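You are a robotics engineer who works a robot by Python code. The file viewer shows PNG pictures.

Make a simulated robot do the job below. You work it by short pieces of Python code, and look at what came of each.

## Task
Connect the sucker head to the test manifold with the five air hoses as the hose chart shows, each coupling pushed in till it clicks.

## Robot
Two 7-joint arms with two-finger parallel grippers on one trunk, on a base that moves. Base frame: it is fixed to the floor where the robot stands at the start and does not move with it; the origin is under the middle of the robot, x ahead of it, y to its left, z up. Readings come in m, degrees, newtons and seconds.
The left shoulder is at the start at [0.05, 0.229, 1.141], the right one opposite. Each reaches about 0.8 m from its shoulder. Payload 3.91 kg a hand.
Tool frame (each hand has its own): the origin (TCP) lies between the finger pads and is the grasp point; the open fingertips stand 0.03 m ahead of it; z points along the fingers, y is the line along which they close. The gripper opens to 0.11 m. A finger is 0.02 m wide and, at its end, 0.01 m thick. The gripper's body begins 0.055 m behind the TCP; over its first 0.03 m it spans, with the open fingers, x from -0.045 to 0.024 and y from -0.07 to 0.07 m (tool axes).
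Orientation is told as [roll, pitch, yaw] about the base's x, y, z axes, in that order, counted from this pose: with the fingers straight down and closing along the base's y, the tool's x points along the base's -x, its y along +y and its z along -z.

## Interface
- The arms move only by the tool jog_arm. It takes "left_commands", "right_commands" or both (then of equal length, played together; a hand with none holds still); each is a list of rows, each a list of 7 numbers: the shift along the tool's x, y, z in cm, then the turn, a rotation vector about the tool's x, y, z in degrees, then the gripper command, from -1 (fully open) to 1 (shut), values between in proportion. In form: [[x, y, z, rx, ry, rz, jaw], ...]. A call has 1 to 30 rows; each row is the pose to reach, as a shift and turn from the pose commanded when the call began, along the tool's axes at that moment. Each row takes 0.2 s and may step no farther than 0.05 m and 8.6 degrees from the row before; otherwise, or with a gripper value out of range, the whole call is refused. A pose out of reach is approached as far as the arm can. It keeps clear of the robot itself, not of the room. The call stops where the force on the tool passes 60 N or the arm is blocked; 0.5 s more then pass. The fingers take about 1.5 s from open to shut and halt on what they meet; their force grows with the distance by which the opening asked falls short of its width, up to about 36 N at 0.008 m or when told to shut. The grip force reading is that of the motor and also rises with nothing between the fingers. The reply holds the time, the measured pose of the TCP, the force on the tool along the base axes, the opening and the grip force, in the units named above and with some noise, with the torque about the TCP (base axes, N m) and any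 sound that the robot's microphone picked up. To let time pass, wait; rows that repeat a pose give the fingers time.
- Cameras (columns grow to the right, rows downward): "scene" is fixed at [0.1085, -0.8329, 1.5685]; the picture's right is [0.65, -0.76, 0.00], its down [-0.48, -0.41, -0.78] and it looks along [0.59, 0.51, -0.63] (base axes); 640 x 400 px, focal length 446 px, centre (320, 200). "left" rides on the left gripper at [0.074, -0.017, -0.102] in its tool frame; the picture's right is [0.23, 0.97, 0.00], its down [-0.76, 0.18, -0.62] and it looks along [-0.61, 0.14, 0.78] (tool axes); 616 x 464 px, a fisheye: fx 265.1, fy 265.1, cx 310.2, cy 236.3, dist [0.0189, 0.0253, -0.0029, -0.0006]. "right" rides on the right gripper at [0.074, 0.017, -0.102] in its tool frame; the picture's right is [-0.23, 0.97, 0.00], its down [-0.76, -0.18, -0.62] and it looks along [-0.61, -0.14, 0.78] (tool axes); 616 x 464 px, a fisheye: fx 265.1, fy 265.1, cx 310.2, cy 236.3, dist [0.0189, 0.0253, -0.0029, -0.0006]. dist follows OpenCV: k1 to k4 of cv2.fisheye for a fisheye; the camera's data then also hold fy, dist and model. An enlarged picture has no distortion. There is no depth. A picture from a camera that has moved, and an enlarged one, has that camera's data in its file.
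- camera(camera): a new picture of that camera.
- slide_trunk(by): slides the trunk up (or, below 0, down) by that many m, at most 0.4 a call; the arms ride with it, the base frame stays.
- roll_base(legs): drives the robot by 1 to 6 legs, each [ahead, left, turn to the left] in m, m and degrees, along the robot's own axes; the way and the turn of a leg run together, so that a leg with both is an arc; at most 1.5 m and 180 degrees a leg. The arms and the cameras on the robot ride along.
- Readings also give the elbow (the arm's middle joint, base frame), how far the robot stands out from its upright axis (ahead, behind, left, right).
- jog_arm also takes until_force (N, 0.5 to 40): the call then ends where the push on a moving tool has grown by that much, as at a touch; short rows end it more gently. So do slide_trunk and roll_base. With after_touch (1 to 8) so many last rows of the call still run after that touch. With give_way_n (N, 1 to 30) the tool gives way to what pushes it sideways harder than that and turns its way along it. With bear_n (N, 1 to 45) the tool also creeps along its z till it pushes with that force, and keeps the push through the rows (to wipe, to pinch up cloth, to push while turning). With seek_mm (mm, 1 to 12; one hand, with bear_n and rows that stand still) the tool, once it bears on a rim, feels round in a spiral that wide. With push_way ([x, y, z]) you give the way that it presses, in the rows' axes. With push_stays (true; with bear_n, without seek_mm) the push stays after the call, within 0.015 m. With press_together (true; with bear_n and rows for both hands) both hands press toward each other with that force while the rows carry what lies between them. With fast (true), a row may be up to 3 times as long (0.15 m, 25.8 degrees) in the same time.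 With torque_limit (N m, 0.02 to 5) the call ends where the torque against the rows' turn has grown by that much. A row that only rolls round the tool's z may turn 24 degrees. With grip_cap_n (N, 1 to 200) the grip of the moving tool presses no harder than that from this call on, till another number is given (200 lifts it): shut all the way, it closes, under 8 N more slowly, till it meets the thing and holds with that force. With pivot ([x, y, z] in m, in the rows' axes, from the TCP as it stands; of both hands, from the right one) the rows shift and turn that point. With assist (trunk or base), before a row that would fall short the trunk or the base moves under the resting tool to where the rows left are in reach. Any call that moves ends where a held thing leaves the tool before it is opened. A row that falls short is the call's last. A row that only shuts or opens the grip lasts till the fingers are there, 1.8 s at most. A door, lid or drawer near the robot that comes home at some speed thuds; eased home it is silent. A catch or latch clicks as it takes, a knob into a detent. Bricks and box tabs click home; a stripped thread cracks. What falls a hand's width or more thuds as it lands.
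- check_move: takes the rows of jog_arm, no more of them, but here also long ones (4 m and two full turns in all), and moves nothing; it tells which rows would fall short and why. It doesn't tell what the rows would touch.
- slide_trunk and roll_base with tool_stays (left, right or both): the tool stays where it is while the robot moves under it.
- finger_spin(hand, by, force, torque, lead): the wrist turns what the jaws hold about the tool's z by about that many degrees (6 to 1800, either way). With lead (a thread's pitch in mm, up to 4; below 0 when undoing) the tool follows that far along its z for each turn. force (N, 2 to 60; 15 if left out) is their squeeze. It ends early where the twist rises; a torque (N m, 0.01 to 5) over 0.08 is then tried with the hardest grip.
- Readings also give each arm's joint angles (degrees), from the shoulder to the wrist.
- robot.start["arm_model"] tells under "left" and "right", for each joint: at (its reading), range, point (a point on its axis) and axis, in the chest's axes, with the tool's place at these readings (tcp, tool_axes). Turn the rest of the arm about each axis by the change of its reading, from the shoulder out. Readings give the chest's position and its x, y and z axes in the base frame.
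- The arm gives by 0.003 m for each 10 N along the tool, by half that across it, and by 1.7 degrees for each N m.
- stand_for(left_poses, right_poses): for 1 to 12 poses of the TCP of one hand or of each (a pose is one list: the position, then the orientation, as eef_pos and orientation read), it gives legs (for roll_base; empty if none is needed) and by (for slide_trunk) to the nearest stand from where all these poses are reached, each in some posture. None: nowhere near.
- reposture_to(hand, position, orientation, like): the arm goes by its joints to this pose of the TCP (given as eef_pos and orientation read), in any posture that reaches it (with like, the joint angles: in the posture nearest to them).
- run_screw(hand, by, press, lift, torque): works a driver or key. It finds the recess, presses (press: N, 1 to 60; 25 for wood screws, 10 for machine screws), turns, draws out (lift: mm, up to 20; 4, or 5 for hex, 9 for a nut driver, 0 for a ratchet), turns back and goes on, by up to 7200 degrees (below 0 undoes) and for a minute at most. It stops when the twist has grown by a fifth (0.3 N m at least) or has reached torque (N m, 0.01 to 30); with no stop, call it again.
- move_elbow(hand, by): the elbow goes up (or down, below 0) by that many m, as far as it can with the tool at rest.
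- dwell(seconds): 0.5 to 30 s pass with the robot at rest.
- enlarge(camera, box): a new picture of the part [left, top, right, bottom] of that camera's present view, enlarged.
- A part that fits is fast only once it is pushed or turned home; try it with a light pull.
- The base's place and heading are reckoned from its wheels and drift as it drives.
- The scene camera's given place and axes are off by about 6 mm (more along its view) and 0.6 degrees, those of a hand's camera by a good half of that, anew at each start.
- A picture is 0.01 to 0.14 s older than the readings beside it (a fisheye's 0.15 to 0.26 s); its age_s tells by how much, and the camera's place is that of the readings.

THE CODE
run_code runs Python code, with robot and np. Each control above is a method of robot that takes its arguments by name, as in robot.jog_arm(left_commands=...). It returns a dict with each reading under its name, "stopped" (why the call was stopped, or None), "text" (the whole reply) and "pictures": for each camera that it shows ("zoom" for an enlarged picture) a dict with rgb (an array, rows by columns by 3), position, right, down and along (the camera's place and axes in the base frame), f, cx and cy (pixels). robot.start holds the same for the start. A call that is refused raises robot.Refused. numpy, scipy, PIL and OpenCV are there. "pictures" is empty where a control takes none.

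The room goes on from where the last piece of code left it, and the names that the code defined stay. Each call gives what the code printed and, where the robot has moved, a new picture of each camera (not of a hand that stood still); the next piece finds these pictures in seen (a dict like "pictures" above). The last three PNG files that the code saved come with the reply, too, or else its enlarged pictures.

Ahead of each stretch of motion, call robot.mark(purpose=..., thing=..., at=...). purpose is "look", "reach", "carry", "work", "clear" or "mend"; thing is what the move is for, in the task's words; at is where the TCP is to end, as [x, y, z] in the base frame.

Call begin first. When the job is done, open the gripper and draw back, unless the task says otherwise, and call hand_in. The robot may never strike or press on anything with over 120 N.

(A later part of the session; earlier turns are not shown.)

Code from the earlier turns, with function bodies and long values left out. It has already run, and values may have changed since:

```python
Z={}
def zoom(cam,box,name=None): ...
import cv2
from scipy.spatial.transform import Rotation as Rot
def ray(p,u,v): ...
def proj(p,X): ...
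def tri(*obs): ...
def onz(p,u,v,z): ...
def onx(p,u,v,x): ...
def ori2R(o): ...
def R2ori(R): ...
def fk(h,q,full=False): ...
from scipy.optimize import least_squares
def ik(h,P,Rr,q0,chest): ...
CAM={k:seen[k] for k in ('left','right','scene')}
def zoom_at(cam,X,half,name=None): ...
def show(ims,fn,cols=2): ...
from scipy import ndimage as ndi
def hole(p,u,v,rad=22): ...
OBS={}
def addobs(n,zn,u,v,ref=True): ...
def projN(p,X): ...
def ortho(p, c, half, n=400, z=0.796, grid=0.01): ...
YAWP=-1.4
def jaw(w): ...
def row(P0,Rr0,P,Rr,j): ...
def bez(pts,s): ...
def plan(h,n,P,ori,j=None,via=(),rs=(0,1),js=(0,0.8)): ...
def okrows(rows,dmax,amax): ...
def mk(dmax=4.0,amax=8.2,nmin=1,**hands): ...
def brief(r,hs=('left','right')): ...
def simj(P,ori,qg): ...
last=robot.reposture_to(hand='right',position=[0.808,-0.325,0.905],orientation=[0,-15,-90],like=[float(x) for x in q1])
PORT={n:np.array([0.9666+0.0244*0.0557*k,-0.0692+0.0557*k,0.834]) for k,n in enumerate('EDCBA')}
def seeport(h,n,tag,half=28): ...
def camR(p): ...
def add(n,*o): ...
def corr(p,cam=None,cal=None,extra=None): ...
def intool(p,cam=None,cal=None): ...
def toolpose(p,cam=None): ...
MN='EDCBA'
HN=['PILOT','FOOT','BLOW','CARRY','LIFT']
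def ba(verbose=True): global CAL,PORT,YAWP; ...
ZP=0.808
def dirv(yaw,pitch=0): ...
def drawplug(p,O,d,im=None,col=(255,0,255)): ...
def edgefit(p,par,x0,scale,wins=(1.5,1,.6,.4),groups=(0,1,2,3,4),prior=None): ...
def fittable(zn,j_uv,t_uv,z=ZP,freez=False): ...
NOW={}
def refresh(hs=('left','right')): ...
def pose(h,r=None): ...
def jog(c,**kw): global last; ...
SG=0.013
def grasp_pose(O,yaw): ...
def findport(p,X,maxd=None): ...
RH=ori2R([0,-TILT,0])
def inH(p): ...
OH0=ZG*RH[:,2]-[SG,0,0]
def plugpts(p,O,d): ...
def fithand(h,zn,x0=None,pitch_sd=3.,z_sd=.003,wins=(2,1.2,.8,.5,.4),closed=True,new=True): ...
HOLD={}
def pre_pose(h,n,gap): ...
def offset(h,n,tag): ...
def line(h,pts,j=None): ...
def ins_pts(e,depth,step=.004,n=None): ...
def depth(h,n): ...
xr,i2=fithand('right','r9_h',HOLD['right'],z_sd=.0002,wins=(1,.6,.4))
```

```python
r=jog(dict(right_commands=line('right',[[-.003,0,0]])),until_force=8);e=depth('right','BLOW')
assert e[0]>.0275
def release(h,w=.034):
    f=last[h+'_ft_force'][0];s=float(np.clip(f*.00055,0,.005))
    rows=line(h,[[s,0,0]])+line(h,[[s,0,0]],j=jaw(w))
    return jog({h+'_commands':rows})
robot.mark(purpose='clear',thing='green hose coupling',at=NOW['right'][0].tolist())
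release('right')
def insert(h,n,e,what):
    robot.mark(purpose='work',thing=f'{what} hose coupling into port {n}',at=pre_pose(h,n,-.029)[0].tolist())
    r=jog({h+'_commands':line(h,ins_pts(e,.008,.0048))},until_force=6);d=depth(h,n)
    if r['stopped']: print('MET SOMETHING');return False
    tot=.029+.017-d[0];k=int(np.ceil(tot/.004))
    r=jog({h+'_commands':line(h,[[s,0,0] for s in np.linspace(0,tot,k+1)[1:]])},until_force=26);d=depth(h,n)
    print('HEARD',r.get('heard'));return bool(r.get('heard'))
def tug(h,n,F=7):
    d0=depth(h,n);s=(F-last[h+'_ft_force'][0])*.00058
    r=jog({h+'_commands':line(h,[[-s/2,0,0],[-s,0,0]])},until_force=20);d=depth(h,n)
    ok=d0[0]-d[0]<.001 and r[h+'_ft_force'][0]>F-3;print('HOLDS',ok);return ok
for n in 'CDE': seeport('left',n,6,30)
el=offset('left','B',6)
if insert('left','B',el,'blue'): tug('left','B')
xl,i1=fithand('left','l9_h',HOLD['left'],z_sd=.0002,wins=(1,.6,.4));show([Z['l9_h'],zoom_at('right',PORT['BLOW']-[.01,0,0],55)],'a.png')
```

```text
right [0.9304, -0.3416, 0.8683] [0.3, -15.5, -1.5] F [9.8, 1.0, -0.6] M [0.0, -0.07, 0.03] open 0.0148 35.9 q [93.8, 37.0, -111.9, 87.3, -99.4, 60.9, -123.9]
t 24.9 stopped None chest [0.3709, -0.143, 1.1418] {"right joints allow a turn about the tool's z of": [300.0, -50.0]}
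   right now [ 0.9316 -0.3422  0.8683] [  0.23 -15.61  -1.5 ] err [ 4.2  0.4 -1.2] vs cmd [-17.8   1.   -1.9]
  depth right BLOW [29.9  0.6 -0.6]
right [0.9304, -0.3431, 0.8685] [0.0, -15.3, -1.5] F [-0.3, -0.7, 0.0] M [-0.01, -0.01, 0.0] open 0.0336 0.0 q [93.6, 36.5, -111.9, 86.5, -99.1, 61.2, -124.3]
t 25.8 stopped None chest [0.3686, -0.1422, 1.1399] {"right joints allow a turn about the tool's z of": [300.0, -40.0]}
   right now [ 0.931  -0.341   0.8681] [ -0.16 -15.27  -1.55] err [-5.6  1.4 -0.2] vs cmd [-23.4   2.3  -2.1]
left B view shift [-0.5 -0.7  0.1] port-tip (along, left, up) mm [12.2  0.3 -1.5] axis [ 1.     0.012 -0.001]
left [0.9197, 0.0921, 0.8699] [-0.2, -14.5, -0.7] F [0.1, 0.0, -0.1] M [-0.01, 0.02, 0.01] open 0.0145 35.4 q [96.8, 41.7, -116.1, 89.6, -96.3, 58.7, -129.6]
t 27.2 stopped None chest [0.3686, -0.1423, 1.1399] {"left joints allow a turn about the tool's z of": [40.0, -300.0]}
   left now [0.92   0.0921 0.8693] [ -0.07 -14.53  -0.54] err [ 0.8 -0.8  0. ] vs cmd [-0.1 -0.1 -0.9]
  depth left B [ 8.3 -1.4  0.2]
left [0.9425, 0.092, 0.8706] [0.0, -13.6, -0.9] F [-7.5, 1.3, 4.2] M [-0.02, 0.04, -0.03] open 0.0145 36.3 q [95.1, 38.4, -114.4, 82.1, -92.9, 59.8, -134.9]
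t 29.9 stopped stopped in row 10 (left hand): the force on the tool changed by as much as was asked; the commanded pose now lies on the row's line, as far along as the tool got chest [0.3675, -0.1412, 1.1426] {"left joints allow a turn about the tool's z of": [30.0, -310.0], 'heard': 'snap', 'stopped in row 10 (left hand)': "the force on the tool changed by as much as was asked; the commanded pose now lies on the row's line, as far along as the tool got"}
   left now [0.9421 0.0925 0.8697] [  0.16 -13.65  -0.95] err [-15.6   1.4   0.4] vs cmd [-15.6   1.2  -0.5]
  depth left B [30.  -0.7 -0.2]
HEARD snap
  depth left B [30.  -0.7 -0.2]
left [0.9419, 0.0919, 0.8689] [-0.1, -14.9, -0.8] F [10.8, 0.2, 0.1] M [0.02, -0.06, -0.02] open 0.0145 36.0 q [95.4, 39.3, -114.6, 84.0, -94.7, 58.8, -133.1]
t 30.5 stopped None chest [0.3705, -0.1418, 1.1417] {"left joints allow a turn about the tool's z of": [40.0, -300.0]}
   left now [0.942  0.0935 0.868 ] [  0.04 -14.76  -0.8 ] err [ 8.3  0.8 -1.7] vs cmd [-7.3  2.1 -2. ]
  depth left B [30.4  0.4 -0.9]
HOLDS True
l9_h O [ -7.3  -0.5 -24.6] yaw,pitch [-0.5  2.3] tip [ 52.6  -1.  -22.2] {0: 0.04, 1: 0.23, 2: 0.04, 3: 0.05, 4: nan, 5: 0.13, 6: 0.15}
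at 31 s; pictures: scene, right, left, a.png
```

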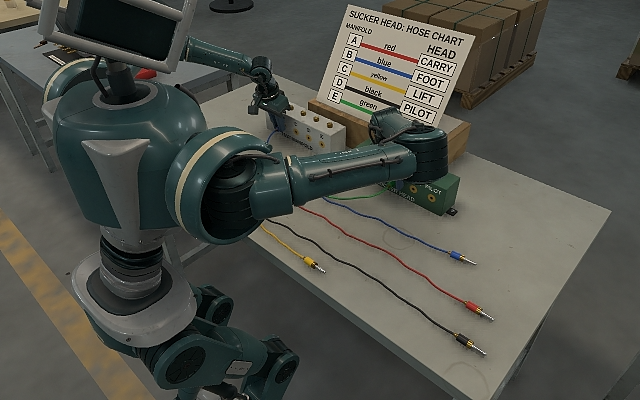

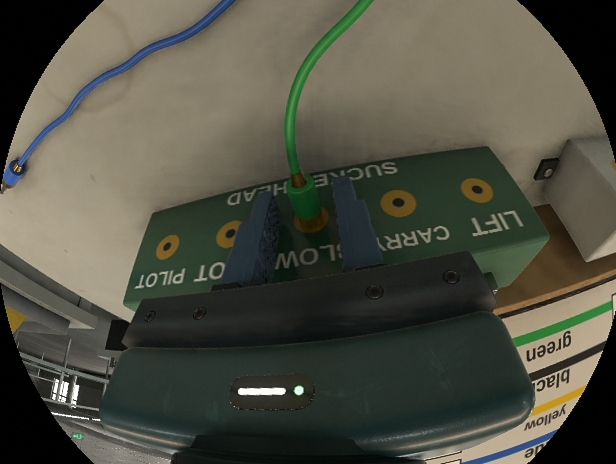

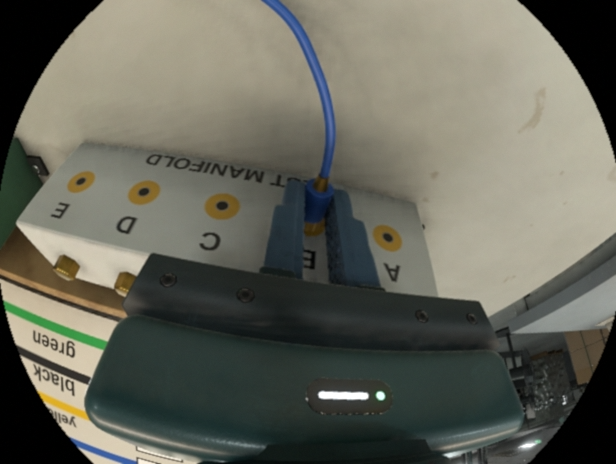

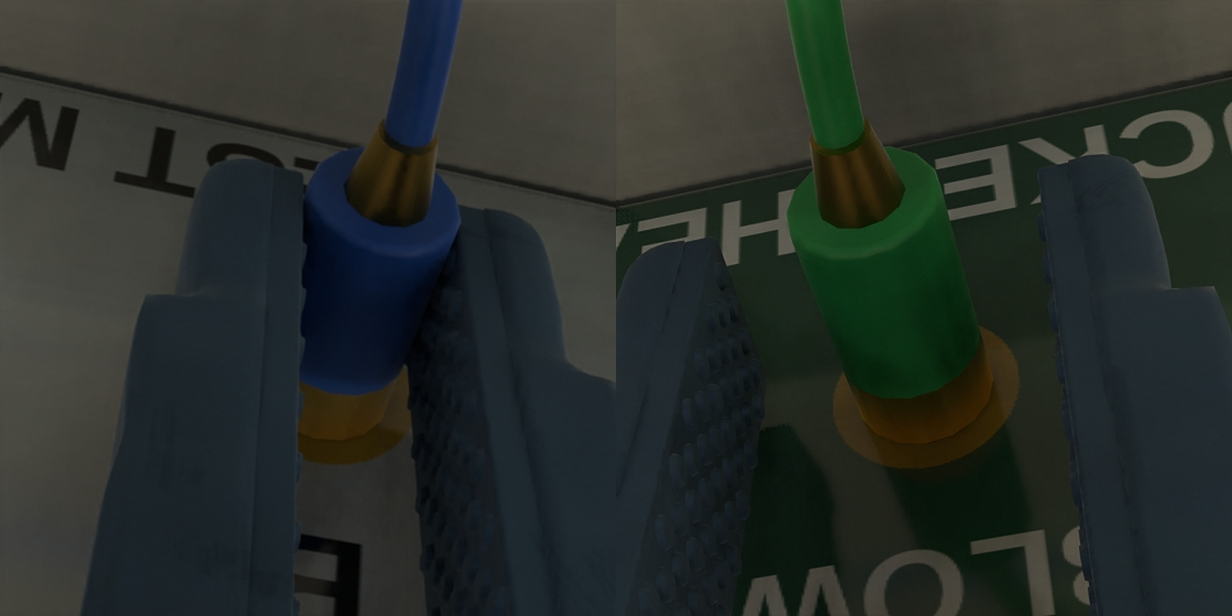

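```python
def look(cam,c,half=30,zn='tmp',size=.07,n=500):
    p=zoom_at(cam,np.array([c[0],c[1],ZP]),half,zn);return ortho(corr(p),c,size,n,ZP)
ZP=0.8076
i1=look('scene',[.85,-.61],35,'s_b');i2=look('right',[.85,-.61],30,'r_b');i3=ortho(corr(Z['l1_redL']),[.76,.09],.07,500,ZP)
i4=look('left',[.83,.09],60,'l_r',size=.15)
show([i1,i2,i3,i4],'a.png')
```

```text
at 31 s; pictures: a.png
```

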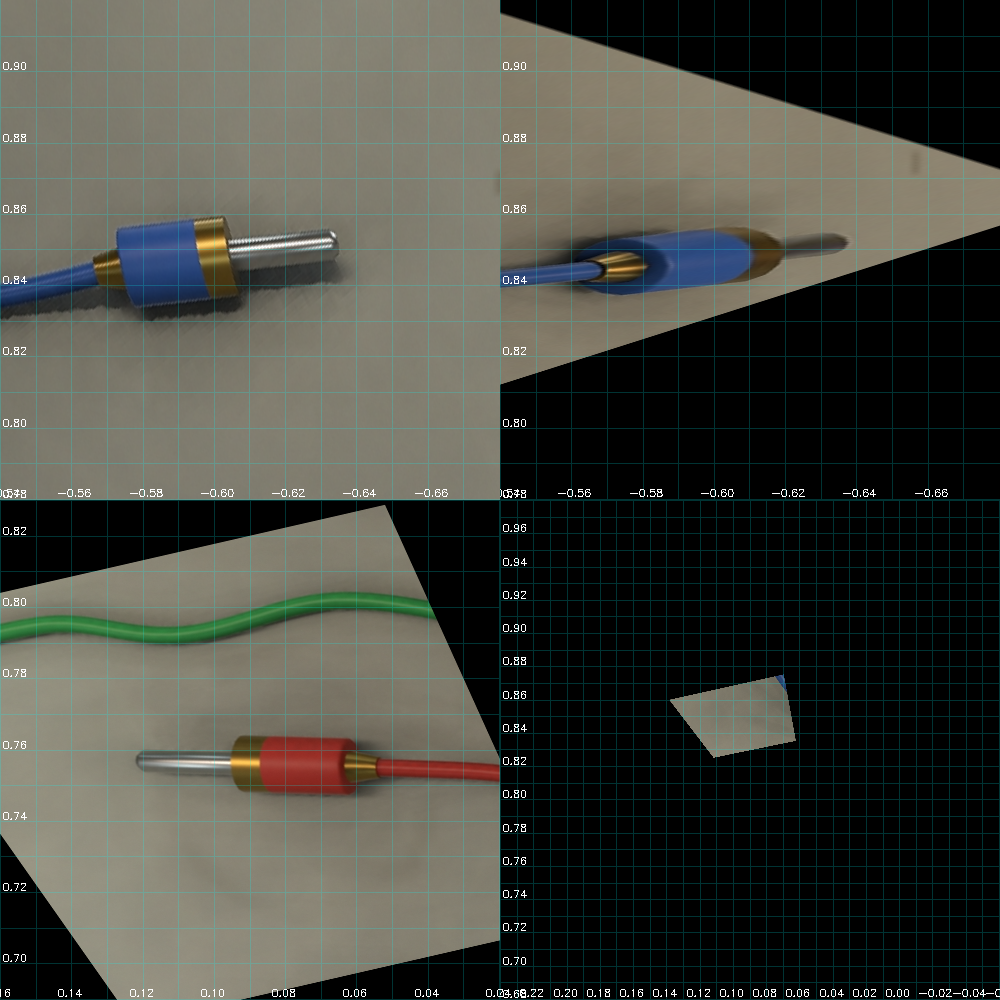

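```python
robot.mark(purpose='clear',thing='blue hose coupling',at=NOW['left'][0].tolist())
release('left')
def hover(tg,up=.04,w=.034,dry=False):
    hs={}
    for h,(O,yaw) in tg.items():
        P,o=grasp_pose(np.array([O[0],O[1],ZP]),yaw);P=P+[0,0,up];P0=NOW[h][0]
        D=np.linalg.norm(P-P0)+.05
        hs[h]=dict(P=P,ori=o,j=jaw(w),via=[P0+[-.008,0,.035],P0+[-.03,0,.06],P+[0,0,.05]],rs=(.028/D,.97))
    c=mk(**hs);t=robot.check_move(**c)['text'];print(len(list(c.values())[0]),t)
    if dry or 'every row' not in t: return c
    jog(c)
def fitnear(h,zn,O,yaw,wins=(4,2.5,1.5,1,.6,.4),half=60):
    O=np.array([O[0],O[1],ZP]);p=corr(zoom_at(h,O+.022*dirv(yaw),half,zn))
    x,res=edgefit(p,lambda x:(np.array([x[0],x[1],ZP]),dirv(x[2])),[O[0],O[1],yaw],[.001,.001,1],wins=wins,groups=range(7))
    O2=np.array([x[0],x[1],ZP]);print(zn,'fit',O2,round(x[2],1),res)
    return (O2,x[2]),drawplug(p,O2,dirv(x[2]))
TG=dict(left=([.7553,.062],88.2),right=([.845,-.575],-83.5))
robot.mark(purpose='reach',thing='couplings of the red and blue hoses',at=grasp_pose(np.r_[TG['left'][0],ZP],TG['left'][1])[0].tolist())
hover(TG)
ims=[]
for h in TG: TG[h],i=fitnear(h,h[0]+'10_p',*TG[h]);ims.append(i)
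show(ims,'a.png')
```

```text
left [0.9412, 0.0912, 0.8681] [-0.1, -14.9, -0.8] F [0.4, 0.0, -0.1] M [-0.02, 0.03, 0.01] open 0.034 0.1 q [95.2, 39.2, -114.6, 83.8, -94.8, 58.7, -133.2]
t 31.2 stopped None chest [0.3691, -0.1426, 1.1417] {"left joints allow a turn about the tool's z of": [30.0, -300.0]}
   left now [0.9404 0.0922 0.8704] [  0.07 -14.84  -0.91] err [-6.6 -1.2  2.4] vs cmd [-13.9   0.8   0.4]
16 every row is in reach
left [0.7539, 0.0665, 0.8714] [0.3, -15.0, 88.5] F [-0.5, -0.6, -0.2] M [-0.01, -0.05, 0.01] open 0.034 0.0 q [99.4, 41.6, -118.1, 117.2, -97.8, 82.0, -15.7]
right [0.846, -0.5824, 0.8715] [0.0, -15.0, -83.5] F [0.2, 0.7, -0.3] M [0.01, 0.01, 0.01] open 0.0336 0.1 q [97.6, 62.8, -116.3, 89.9, -100.8, 75.9, -66.6]
t 34.8 stopped None chest [0.3692, -0.1426, 1.1418] {"left joints allow a turn about the tool's z of": [150.0, -190.0], "right joints allow a turn about the tool's z of": [240.0, -100.0]}
   left now [0.7537 0.0672 0.8724] [  0.4  -15.03  88.5 ] err [-1.8 -1.  -0.5] vs cmd [-15.8   1.2  -1.4]
   right now [ 0.8474 -0.5824  0.8706] [ -0.   -14.96 -83.55] err [ 1.7 -1.3 -2.3] vs cmd [-21.5   0.2  -2.1]
l10_p fit [0.7552 0.0617 0.8076] 89.0 {0: 0.13, 1: 0.04, 2: 0.04, 3: 0.12, 4: 0.44, 5: 0.1, 6: 0.2}
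r10_p fit [ 0.8465 -0.5713  0.8076] -83.9 {0: 0.25, 1: 0.0, 2: 0.05, 3: 0.19, 4: 0.52, 5: 0.41, 6: 0.47}
at 35 s; pictures: scene, right, left, a.png
```

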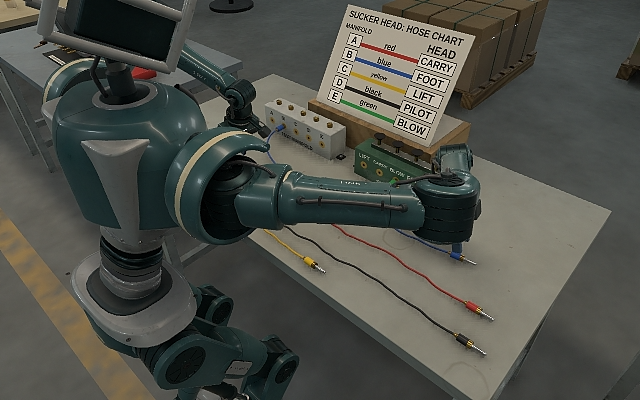

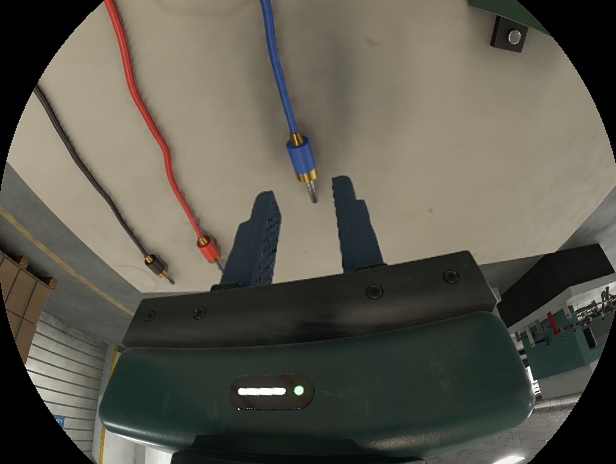

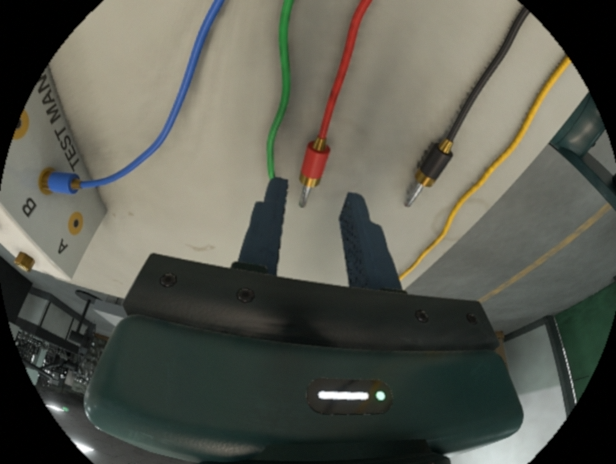

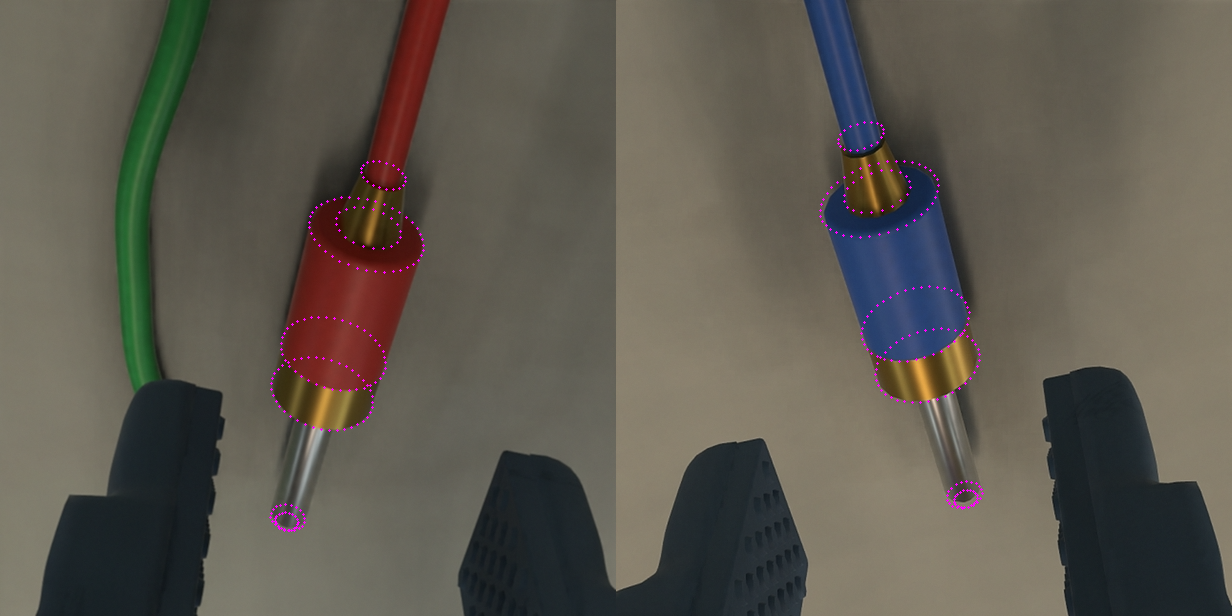

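```python
def fitnear(h,zn,O,yaw,wins=(4,2.5,1.5,1,.6,.4),half=60,new=True):
    O=np.array([O[0],O[1],ZP]);p=corr(zoom_at(h,O+.022*dirv(yaw),half,zn) if new else Z[zn])
    x,res=edgefit(p,lambda x:(np.array([x[0],x[1],ZP]),dirv(x[2])),[O[0],O[1],yaw],[.001,.001,1],wins=wins,groups=range(7))
    y,res=edgefit(p,lambda x:(x[:3],dirv(x[3])),[x[0],x[1],ZP,x[2]],[.001,.001,.001,1],wins=(1.2,.8,.5,.4),groups=range(7))
    w=.6 if abs(y[2]-ZP)<.005 else 0
    O2=w*y[:3]+(1-w)*np.array([x[0],x[1],ZP]);print(zn,'flat',x,'free',y,'use',O2,res)
    return (O2,y[3]),drawplug(p,y[:3],dirv(y[3]))
for h in TG: TG[h],i=fitnear(h,h[0]+'10_p',*TG[h],new=False)
def descend(TG,tag):
    hs={}
    for h,(O,yaw) in TG.items():
        P,o=grasp_pose(O,yaw);hs[h]=dict(P=P,ori=o,via=[P+[0,0,.02]])
    r=jog(mk(nmin=3,**hs));ims=[];ok=True
    for h in TG:
        HOLD[h],i=fithand(h,f'{h[0]}{tag}_h',pitch_sd=.1,closed=False,wins=(3,2,1.2,.8,.5,.4));ims.append(i)
        d=HOLD[h][:3]-OH0;ok&=abs(d[0])<.0035 and abs(d[1])<.004 and abs(d[2])<.002 and abs(r[h+'_ft_force'][2])<4
    return ok,ims
def close(hs,tag):
    jog({h+'_commands':[[0,0,0,0,0,0,1]] for h in hs});ims=[]
    for h in hs:
        HOLD[h],i=fithand(h,f'{h[0]}{tag}_h',HOLD[h],z_sd=.0002,wins=(1.5,1,.6,.4));ims.append(i)
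        HOLD[h][1]=-.0001;HOLD[h][3]=0;HOLD[h][4]*=.5
    return ims
ok,ims=descend(TG,11)
if ok: ims+=close(TG,12)
show(ims,'a.png')
```

```text
l10_p flat [ 0.7552  0.0617 89.0313] free [ 0.755   0.0631  0.8058 89.0777] use [0.7551 0.0626 0.8065] {0: 0.06, 1: 0.05, 2: 0.09, 3: 0.03, 4: 0.17, 5: 0.08, 6: 0.08}
r10_p flat [  0.8465  -0.5713 -83.9497] free [  0.8463  -0.5748   0.8032 -83.9599] use [ 0.8463 -0.5734  0.805 ] {0: 0.01, 1: 0.05, 2: 0.07, 3: 0.01, 4: 0.33, 5: 0.03, 6: 0.04}
left [0.7564, 0.0701, 0.8329] [-0.1, -14.6, 89.0] F [0.4, -0.4, 0.3] M [0.01, 0.0, 0.03] open 0.034 0.0 q [94.4, 40.6, -120.0, 114.2, -102.8, 78.1, -14.9]
right [0.844, -0.5798, 0.8309] [0.0, -14.9, -84.0] F [-1.2, -0.2, 1.9] M [0.0, 0.06, 0.02] open 0.0337 0.3 q [92.5, 60.8, -117.0, 87.7, -102.4, 71.1, -64.5]
t 35.9 stopped None chest [0.3689, -0.1425, 1.1418] {"left joints allow a turn about the tool's z of": [160.0, -190.0], "right joints allow a turn about the tool's z of": [240.0, -110.0]}
   left now [0.7562 0.0704 0.8328] [  0.01 -14.63  89.02] err [1.  1.6 0.9] vs cmd [-14.8   2.8  -0.5]
   right now [ 0.8447 -0.5801  0.8325] [ -0.01 -14.84 -84.01] err [-2.3 -0.5  2.2] vs cmd [-23.8  -0.5   0.1]
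l11_h O [ -6.2   0.  -24.5] yaw,pitch [-0.3 -0. ] tip [ 53.8  -0.3 -24.5] {0: 0.05, 1: 0.07, 2: 0.05, 3: 0.05, 4: 0.05, 5: 0.07, 6: 0.01}
r11_h O [ -7.3   0.5 -24.4] yaw,pitch [ 0.3 -0.1] tip [ 52.7   0.8 -24.4] {0: 0.02, 1: 0.09, 2: 0.07, 3: 0.04, 4: 0.14, 5: 0.03, 6: 0.31}
left [0.7563, 0.07, 0.8327] [-0.1, -14.6, 89.0] F [-0.5, -0.3, -0.2] M [0.01, -0.03, 0.02] open 0.0149 36.4 q [94.4, 40.6, -120.0, 114.2, -102.8, 78.1, -14.8]
right [0.844, -0.5793, 0.8309] [0.0, -14.9, -83.9] F [-0.7, -0.4, 2.7] M [0.02, 0.04, 0.02] open 0.0146 36.0 q [92.5, 60.8, -117.0, 87.8, -102.4, 71.1, -64.4]
t 36.6 stopped None chest [0.3689, -0.1424, 1.1417] {'left_mean force': [-0.09, -0.23, 0.09], 'right_mean force': [-1.04, -0.1, 2.7], "left joints allow a turn about the tool's z of": [160.0, -190.0], "right joints allow a turn about the tool's z of": [240.0, -110.0]}
   left now [0.756  0.0702 0.8326] [ -0.02 -14.63  89.05] err [-0.1 -0.1 -0.1] vs cmd [-14.9   2.7  -0.6]
   right now [ 0.8447 -0.5796  0.8325] [ -0.06 -14.82 -83.97] err [-0.   0.5 -0. ] vs cmd [-23.8   0.1   0.1]
l12_h O [ -6.6  -0.1 -24.4] yaw,pitch [-0.3  0.3] tip [ 53.4  -0.5 -24.1] {0: 0.07, 1: 0.33, 2: 0.02, 3: 0.05, 4: nan, 5: 0.04, 6: 0.06}
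r12_h O [ -6.   -0.3 -24.3] yaw,pitch [0.9 1.1] tip [ 54.    0.6 -23.2] {0: 0.09, 1: 0.04, 2: 0.01, 3: 0.04, 4: nan, 5: 0.06, 6: 0.27}
at 37 s; pictures: scene, right, left, a.png
```

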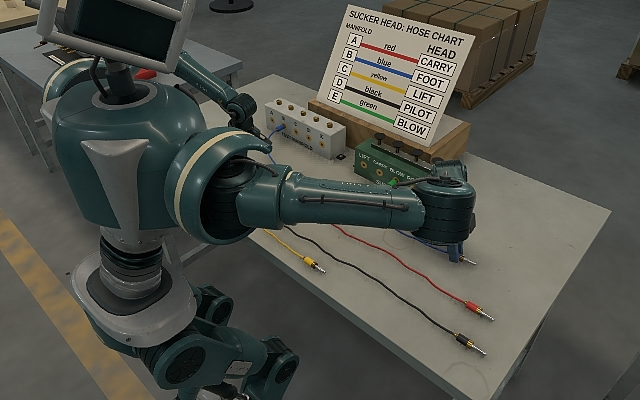

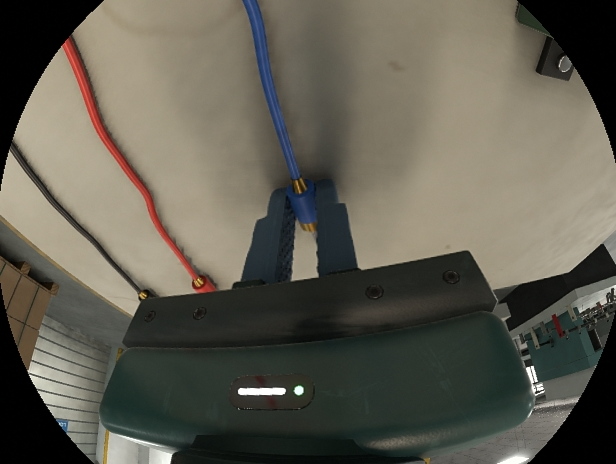

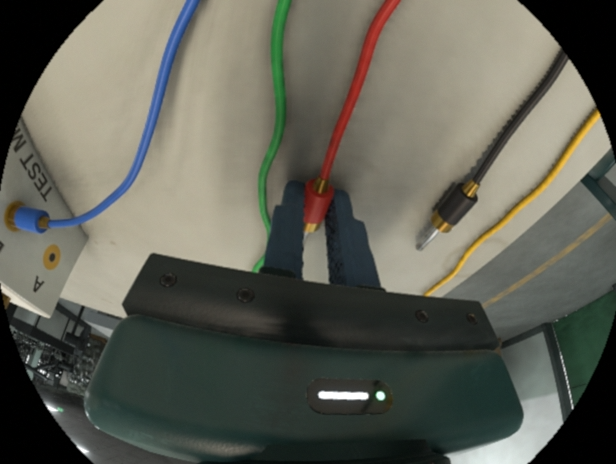

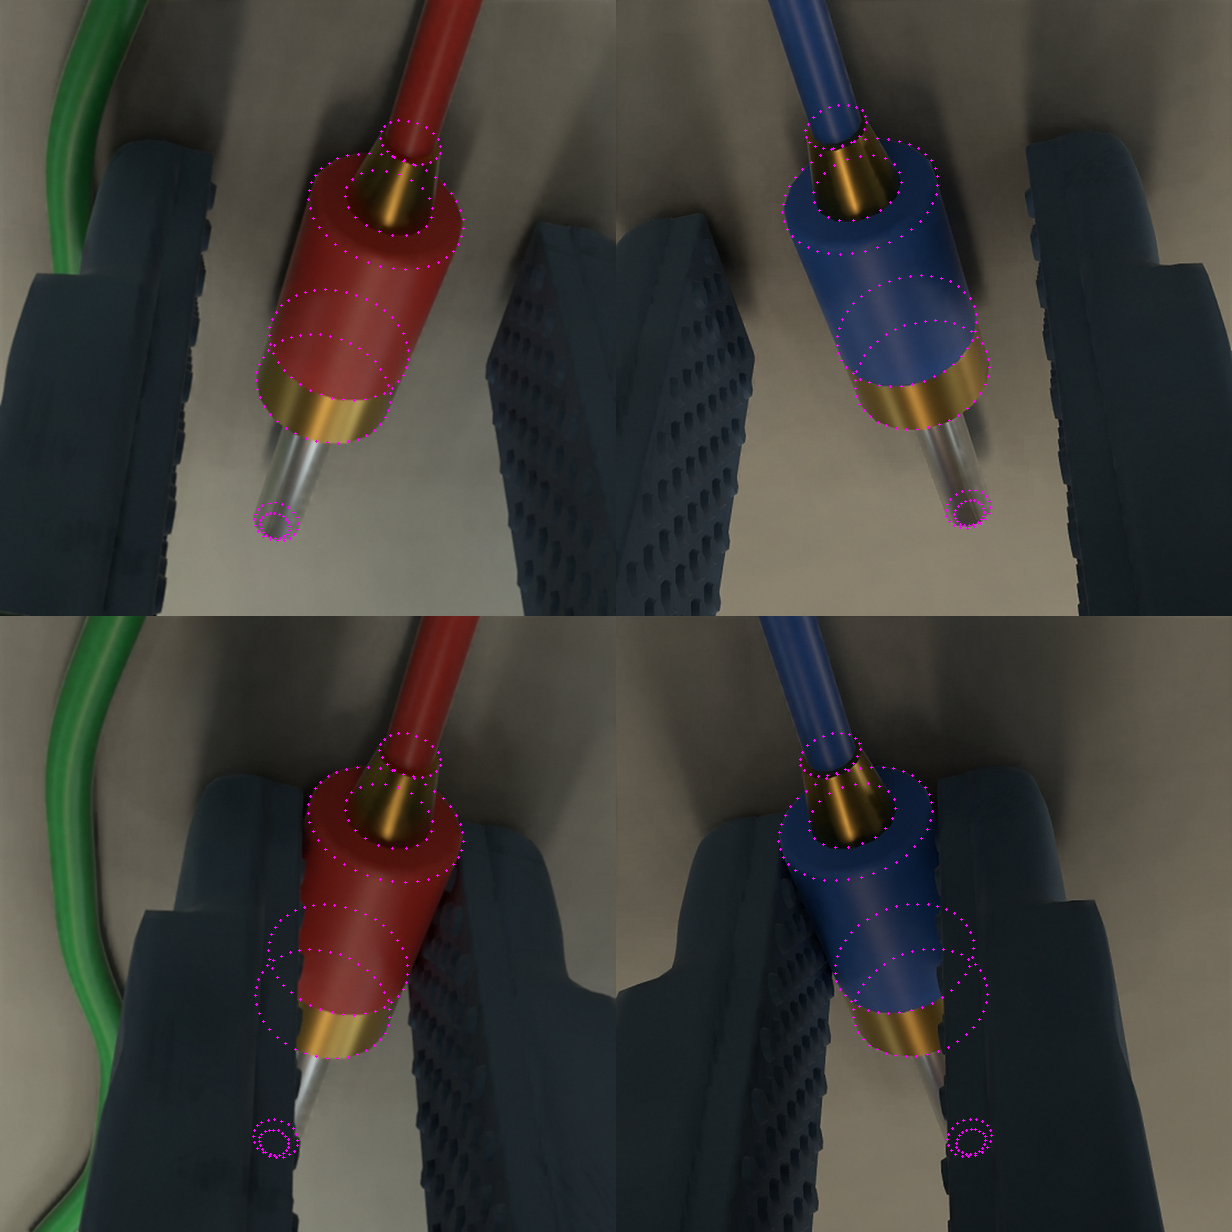

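```python
ZG=.0266;OH0=ZG*RH[:,2]-[SG,0,0]
USED={'B','BLOW'}
def carry(T,what,rs=(.06,.9),via=None):
    hs={}
    for h,n in T.items():
        P,o=pre_pose(h,n,.010);hs[h]=dict(P=P,ori=o,via=[NOW[h][0]+[0,0,.06],*(via or {}).get(h,[]),P+[-.06,0,.01]],rs=rs)
    c=mk(**hs);t=robot.check_move(**c)['text'];print(len(list(c.values())[0]),t);assert 'every row' in t
    robot.mark(purpose='carry',thing=what,at=list(hs.values())[0]['P'].tolist());jog(c)
def aim(h,n,tag,refit=True):
    names=MN if h=='left' else HN;i=None
    if refit:
        x,i=fithand(h,f'{h[0]}{tag}_h',HOLD[h],z_sd=.0006,wins=(1.2,.8,.5,.4));HOLD[h]=np.r_[x[0],-.0001,x[2],0,x[4]*(.5 if abs(x[4])<2 else .9)]
    pt=None
    for m in names:
        if m==n or m in USED: continue
        u,v=proj(corr(CAM[h]),PORT[m])
        if 60<u<556: seeport(h,m,tag,30)
    return offset(h,n,tag),i
T=dict(left='A',right='FOOT');carry(T,'red hose coupling to manifold A, blue hose coupling to head FOOT')
E={};ims=[]
for h,n in T.items(): E[h],i=aim(h,n,13);ims.append(i)
show(ims,'a.png')
```

```text
17 every row is in reach
left [0.9043, 0.1468, 0.8681] [0.2, -15.1, -1.5] F [0.2, -0.4, -0.4] M [-0.03, -0.02, 0.01] open 0.0149 36.2 q [100.9, 49.6, -121.5, 93.3, -95.4, 55.5, -135.2]
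right [0.8879, -0.3961, 0.8665] [-0.1, -14.7, -1.2] F [-0.3, 0.0, -0.6] M [-0.03, 0.01, 0.03] open 0.0145 36.2 q [97.6, 48.0, -116.4, 98.0, -100.6, 59.9, -124.8]
t 40.5 stopped None chest [0.3695, -0.1409, 1.1375] {"left joints allow a turn about the tool's z of": [30.0, -310.0], "right joints allow a turn about the tool's z of": [300.0, -40.0]}
   left now [0.9034 0.1468 0.8674] [  0.22 -15.03  -1.44] err [ 0.5 -2.8 -1.4] vs cmd [-14.4   0.   -2.4]
   right now [ 0.8888 -0.3958  0.8666] [ -0.11 -14.64  -1.23] err [ 0.1  1.  -2.1] vs cmd [-22.6   0.8  -1.9]
l13_h O [ -6.2  -0.1 -24.9] yaw,pitch [-0.1  0.8] tip [ 53.8  -0.2 -24. ] {0: 0.1, 1: 0.09, 2: 0.01, 3: 0.04, 4: nan, 5: 0.04, 6: 0.07}
Traceback (most recent call last):
  File "code30", line 22, in <module>
    for h,n in T.items(): E[h],i=aim(h,n,13);ims.append(i)
                                 ~~~^^^^^^^^
  File "code30", line 17, in aim
    u,v=proj(corr(CAM[h]),PORT[m])
             ~~~~^^^^^^^^
  File "code16", line 14, in corr
    cam=cam or p['cam'];d=(cal or CAL)[cam];Rc=camR(p)
               ~^^^^^^^
KeyError: 'cam'
at 41 s; pictures: scene, right, left, 230_zoom.png
```

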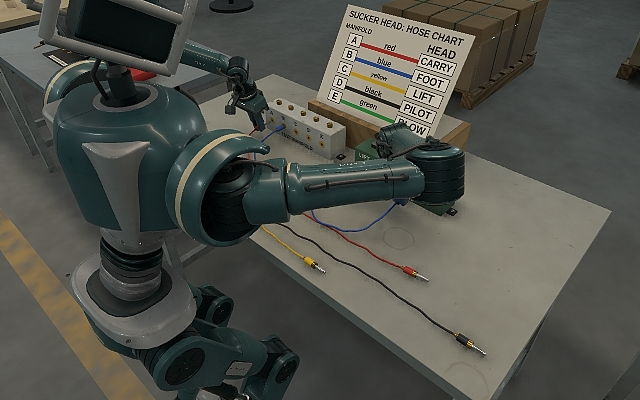

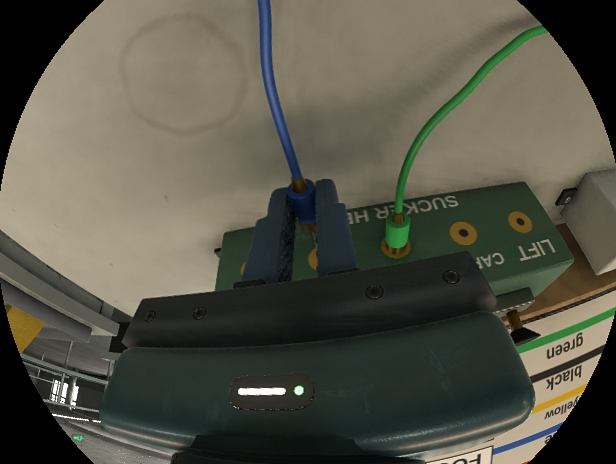

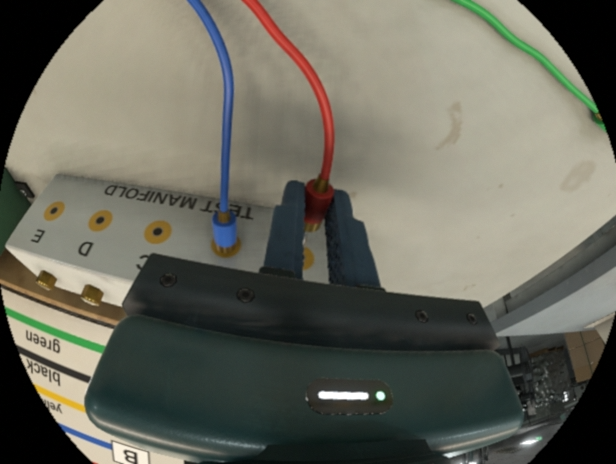

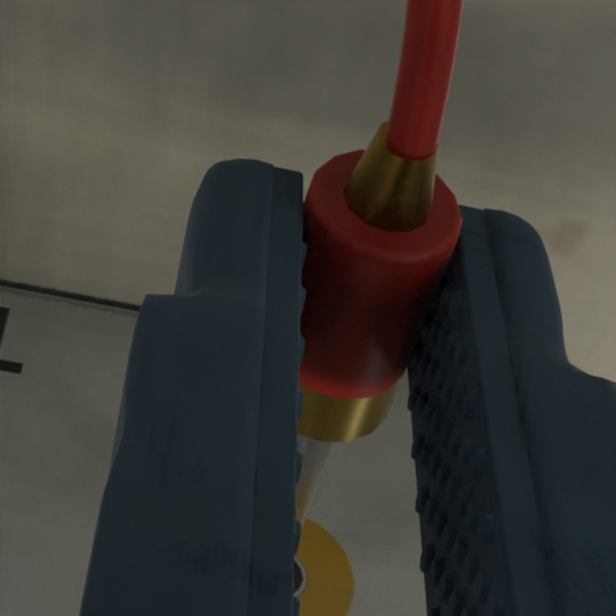

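```python
_za=zoom_at
def zoom_at(cam,X,half,name=None):
    p=_za(cam,X,half,name);CAM[cam]['cam']=cam;return p
def ringedges(p,C,r0=.011,w=.0035):
    t=dirv(YAWP+90);up=np.array([0,0,1.]);im=ndi.gaussian_filter(p['rgb'].astype(float),(1,1,0));rs=np.arange(r0-w-.001,r0+w+.001,.00005);out=[]
    for a in np.radians(np.arange(0,360,5)):
        uv=projN(p,C+rs[:,None]*(np.cos(a)*t+np.sin(a)*up))
        if uv.min()<2 or uv.max()>613: continue
        R_,G_,B_=[ndi.map_coordinates(im[...,c],[uv[:,1],uv[:,0]],order=1) for c in range(3)]
        ring=(R_-B_>0.42*R_)&(R_>1.12*G_)&(G_>0.5*R_)&(R_>30)
        if not ring.any(): continue
        k=np.nonzero(ring)[0][-1]
        if k<20 or k>len(rs)-21 or not ring[k-18:k].all(): continue
        o=k+16
        if B_[o]-G_[o]>1.5 or R_[o]>G_[o]+3: continue
        g=(R_-B_)[k-14:k+15];th=(g[:3].mean()+g[-3:].mean())/2;kk=k-14+np.argmin(abs(g-th));out.append(uv[kk])
    return np.array(out).reshape(-1,2)
def onface(p,uv,C):
    n=dirv(YAWP);d=((uv-[p['cx'],p['cy']])/p['f'])@np.array([p['right'],p['down']])+p['along']
    return p['position']+d*((C-p['position'])@n/(d@n))[:,None]
# ring size and depth behind the dark disc, from whole rings
for m,zn in (('C','l5_C'),('D','l5_D'),('CARRY','r5_CARRY'),('LIFT','r5_LIFT')):
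    p=corr(Z[zn]);uv=[o[1:] for o in OBS[m] if o[0]==zn];Hc=onface(p,np.array(uv),PORT[m])[0];ed=ringedges(p,Hc)
    s=least_squares(lambda x:np.linalg.norm(onface(p,ed,Hc+x[0]*dirv(YAWP))-Hc-x[0]*dirv(YAWP),axis=1)*1000-x[1]*1000,[0,.011],x_scale=.001);print(m,len(ed),s.x*1000,np.abs(s.fun).mean())
```

```text
C 72 [ 0.2035 10.9667] 0.038486188196786716
D 71 [ 0.2642 10.9863] 0.05152129279865797
CARRY 72 [ 0.1849 11.0387] 0.03409611454933091
LIFT 72 [ 0.2398 11.0382] 0.04472225891805307
at 41 s; pictures: none, as the robot has not moved
```

```python
def aim(h,n,tag,refit=True):
    names=list(MN if h=='left' else HN)
    if refit:
        x,_=fithand(h,f'{h[0]}{tag}_h',HOLD[h],z_sd=.0004,wins=(1.2,.8,.5,.4));HOLD[h]=np.r_[x[0],-.0001,x[2],0,x[4]*(.5 if abs(x[4])<2 else .9)]
    data=[];nv=dirv(YAWP)
    for m in names:
        if abs(names.index(m)-names.index(n))>2: continue
        p=corr(zoom_at(h,PORT[m]+[0,0,.004],36));ed=ringedges(p,PORT[m])
        if len(ed)>=6: data.append((m,p,ed))
    def f(t): return np.concatenate([(np.linalg.norm(onface(p,ed,PORT[m]+t+.0002*nv)-PORT[m]-t-.0002*nv,axis=1)-.011)/.0002 for m,p,ed in data]+[t/.0003/4]*16)
    s=least_squares(f,np.zeros(3),x_scale=.001,loss='soft_l1');t=s.x
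    P,Rr=pose(h);x=HOLD[h];tip=P+Rr@RH.T@(x[:3]+.06*dirv(x[3],x[4]));Rp=Rot.from_euler('z',YAWP,degrees=True).as_matrix()
    e=Rp.T@(PORT[n]+t-tip);print(h,n,[(m,len(ed)) for m,p,ed in data],'med',(np.median(abs(s.fun[:-48]))*.2).round(2),'shift',(t*1000).round(1),'port-tip mm',(e*1000).round(1),'axis',(Rp.T@Rr@RH.T@dirv(x[3],x[4])).round(3))
    p=corr(zoom_at(h,tip-.02*nv,60));im=drawplug(p,P+Rr@RH.T@x[:3],Rr@RH.T@dirv(x[3],x[4]));a=np.linspace(0,6.28,50)[:,None]
    for u,v in projN(p,PORT[n]+t+.011*(np.cos(a)*dirv(YAWP+90)+np.sin(a)*[0,0,1])): cv2.circle(im,(int(round(u)),int(round(v))),1,(0,255,255),-1)
    return e,im
E={};ims=[]
for h,n in T.items(): E[h],i=aim(h,n,13);ims.append(i)
show(ims,'a.png')
```

```text
l13_h O [ -6.1  -0.1 -25. ] yaw,pitch [-0.1  0.8] tip [ 53.9  -0.2 -24.1] {0: 0.07, 1: 0.08, 2: 0.01, 3: 0.04, 4: nan, 5: 0.04, 6: 0.05}
left A [('C', 72), ('B', 47), ('A', 30)] med 0.06 shift [ 0.1 -0.6  0.7] port-tip mm [9.  2.  2.2] axis [1.    0.001 0.007]
r13_h O [ -6.3  -0.1 -23.9] yaw,pitch [0.6 1.1] tip [ 53.6   0.6 -22.8] {0: 0.12, 1: 0.31, 2: 0.08, 3: 0.06, 4: nan, 5: 0.02, 6: 0.2}
right FOOT [('PILOT', 12), ('FOOT', 26), ('BLOW', 47), ('CARRY', 72)] med 0.07 shift [0.9 0.3 0.5] port-tip mm [11.1 -0.8  2. ] axis [1.    0.004 0.003]
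at 41 s; pictures: a.png
```

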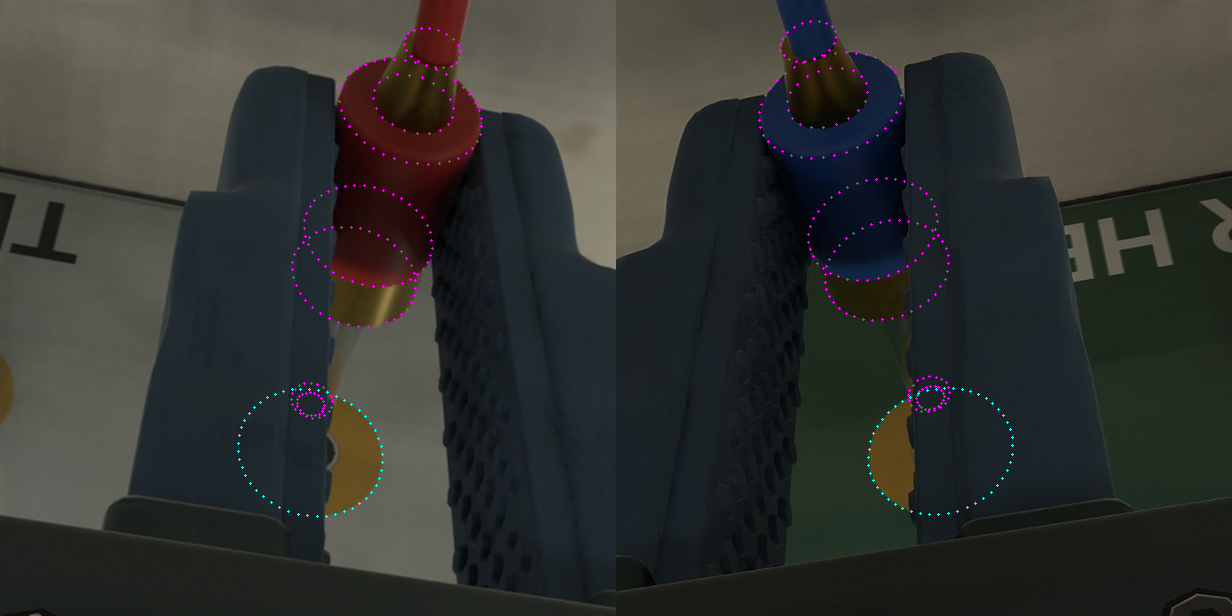

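```python
def tug(h,n,F=7):
    d0=depth(h,n);s=(F-last[h+'_ft_force'][0])*.0005
    r=jog({h+'_commands':line(h,[[-s/2,0,0],[-s,0,0]])},until_force=25);d=depth(h,n)
    ok=d0[0]-d[0]<.0025 and r[h+'_ft_force'][0]>F-3.5;print('HOLDS',ok);return ok
def seat(h,n,e,what):
    if insert(h,n,e,what) and tug(h,n):
        robot.mark(purpose='clear',thing=what+' hose coupling',at=NOW[h][0].tolist());release(h);USED.add(n);return True
    return False
if seat('left','A',E['left'],'red'):
    e,_=aim('right','FOOT',14,refit=False);seat('right','FOOT',e,'blue')
show([zoom_at(h,PORT[n]-[.01,0,0],55) for h,n in T.items()],'a.png')
```

```text
left [0.9213, 0.1485, 0.8694] [0.1, -14.6, -1.6] F [-1.3, -3.1, -1.7] M [-0.07, 0.11, -0.09] open 0.0149 36.4 q [99.9, 47.4, -120.2, 88.3, -92.6, 56.0, -139.0]
t 41.7 stopped None chest [0.3696, -0.141, 1.1375] {"left joints allow a turn about the tool's z of": [30.0, -310.0]}
   left now [0.9211 0.1477 0.8681] [  0.08 -14.75  -1.63] err [ 0.6 -0.7 -1.5] vs cmd [-13.8  -0.6  -3.8]
  depth left A [ 8.6 -1.6 -1.1]
left [0.9442, 0.1469, 0.8697] [0.1, -13.7, -1.5] F [-7.2, -0.4, 0.4] M [-0.06, 0.09, 0.01] open 0.0149 35.9 q [97.7, 43.8, -118.0, 80.6, -88.8, 57.3, -143.9]
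t 44.5 stopped stopped in row 10 (left hand): the force on the tool changed by as much as was asked; the commanded pose now lies on the row's line, as far along as the tool got chest [0.3692, -0.141, 1.1375] {"left joints allow a turn about the tool's z of": [20.0, -310.0], 'heard': 'snap', 'stopped in row 10 (left hand)': "the force on the tool changed by as much as was asked; the commanded pose now lies on the row's line, as far along as the tool got"}
   left now [0.9429 0.1482 0.8685] [  0.13 -13.63  -1.65] err [-15.5   1.4   0.5] vs cmd [-29.3   0.7  -3.3]
  depth left A [29.9 -0.5 -1.7]
HEARD snap
  depth left A [29.9 -0.5 -1.7]
left [0.9432, 0.1464, 0.8684] [0.4, -14.9, -1.8] F [10.7, -2.4, -6.6] M [-0.08, 0.08, -0.04] open 0.0149 36.3 q [98.1, 44.7, -118.4, 82.7, -91.0, 56.2, -142.0]
t 45.2 stopped None chest [0.3708, -0.1421, 1.1372] {"left joints allow a turn about the tool's z of": [30.0, -310.0]}
   left now [0.9429 0.1486 0.8679] [  0.33 -15.04  -1.86] err [ 7.1  0.2 -0.6] vs cmd [-22.2   1.   -3.8]
  depth left A [30.6 -0.1 -0.9]
HOLDS True
left [0.9422, 0.1489, 0.8714] [0.3, -15.1, -1.7] F [-0.3, -0.4, 0.0] M [0.03, -0.01, 0.01] open 0.0338 0.0 q [98.0, 44.5, -118.2, 82.0, -90.6, 56.4, -142.7]
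t 45.9 stopped None chest [0.3691, -0.1418, 1.1374] {"left joints allow a turn about the tool's z of": [30.0, -310.0]}
   left now [0.9433 0.1491 0.8708] [  0.32 -15.07  -1.74] err [-4.6  0.6  2.8] vs cmd [-26.8   1.5  -0.9]
right FOOT [('PILOT', 15), ('FOOT', 29), ('BLOW', 50), ('CARRY', 72)] med 0.05 shift [ 0.3  1.5 -0.3] port-tip mm [11.1 -1.1  0.8] axis [1.    0.003 0.003]
right [0.906, -0.3978, 0.868] [0.0, -14.9, -1.3] F [-1.9, 1.6, 1.1] M [0.01, -0.06, 0.03] open 0.0145 36.1 q [96.8, 46.0, -115.4, 93.2, -98.7, 59.7, -128.0]
t 47.2 stopped None chest [0.3688, -0.1418, 1.1374] {"right joints allow a turn about the tool's z of": [300.0, -40.0]}
   right now [ 0.9075 -0.3963  0.8667] [ -0.11 -14.82  -1.25] err [ 0.2 -0.6 -1.1] vs cmd [-22.9   1.7  -2.6]
  depth right FOOT [ 8.6  1.  -1.2]
right [0.927, -0.3982, 0.8678] [-0.1, -14.0, -1.5] F [-6.3, -1.1, 4.4] M [-0.01, 0.09, -0.06] open 0.0146 35.7 q [95.4, 42.9, -113.8, 86.3, -95.4, 60.4, -132.4]
t 49.8 stopped stopped in row 10 (right hand): the force on the tool changed by as much as was asked; the commanded pose now lies on the row's line, as far along as the tool got chest [0.3678, -0.1414, 1.1368] {"right joints allow a turn about the tool's z of": [300.0, -40.0], 'heard': 'snap', 'stopped in row 10 (right hand)': "the force on the tool changed by as much as was asked; the commanded pose now lies on the row's line, as far along as the tool got"}
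   right now [ 0.9282 -0.3972  0.8681] [ -0.12 -14.01  -1.54] err [-16.7   0.1   1.4] vs cmd [-39.6   1.7  -1. ]
  depth right FOOT [29.   0.4 -0.5]
HEARD snap
  depth right FOOT [29.   0.4 -0.5]
right [0.9267, -0.3983, 0.8684] [-0.2, -15.1, -1.6] F [9.9, -1.2, -0.7] M [-0.05, 0.02, -0.01] open 0.0146 35.7 q [95.6, 43.6, -114.0, 87.9, -97.2, 59.8, -130.6]
t 50.5 stopped None chest [0.3699, -0.1426, 1.1369] {"right joints allow a turn about the tool's z of": [300.0, -40.0]}
   right now [ 0.9287 -0.3965  0.8668] [ -0.24 -15.01  -1.66] err [ 7.2  0.5 -1.4] vs cmd [-32.4   2.2  -2.3]
  depth right FOOT [29.9  0.9 -1. ]
HOLDS True
right [0.9274, -0.397, 0.8667] [-0.5, -14.7, -0.9] F [0.0, 0.3, 0.5] M [-0.01, 0.0, -0.05] open 0.0336 0.0 q [95.4, 43.2, -114.0, 87.2, -96.8, 60.0, -131.6]
t 51.3 stopped None chest [0.3692, -0.142, 1.1369] {"right joints allow a turn about the tool's z of": [300.0, -40.0]}
   right now [ 0.9276 -0.3958  0.8664] [ -0.51 -14.69  -1.02] err [-6.2  0.8 -0.4] vs cmd [-38.6   3.   -2.6]
at 51 s; pictures: scene, right, left, a.png
```

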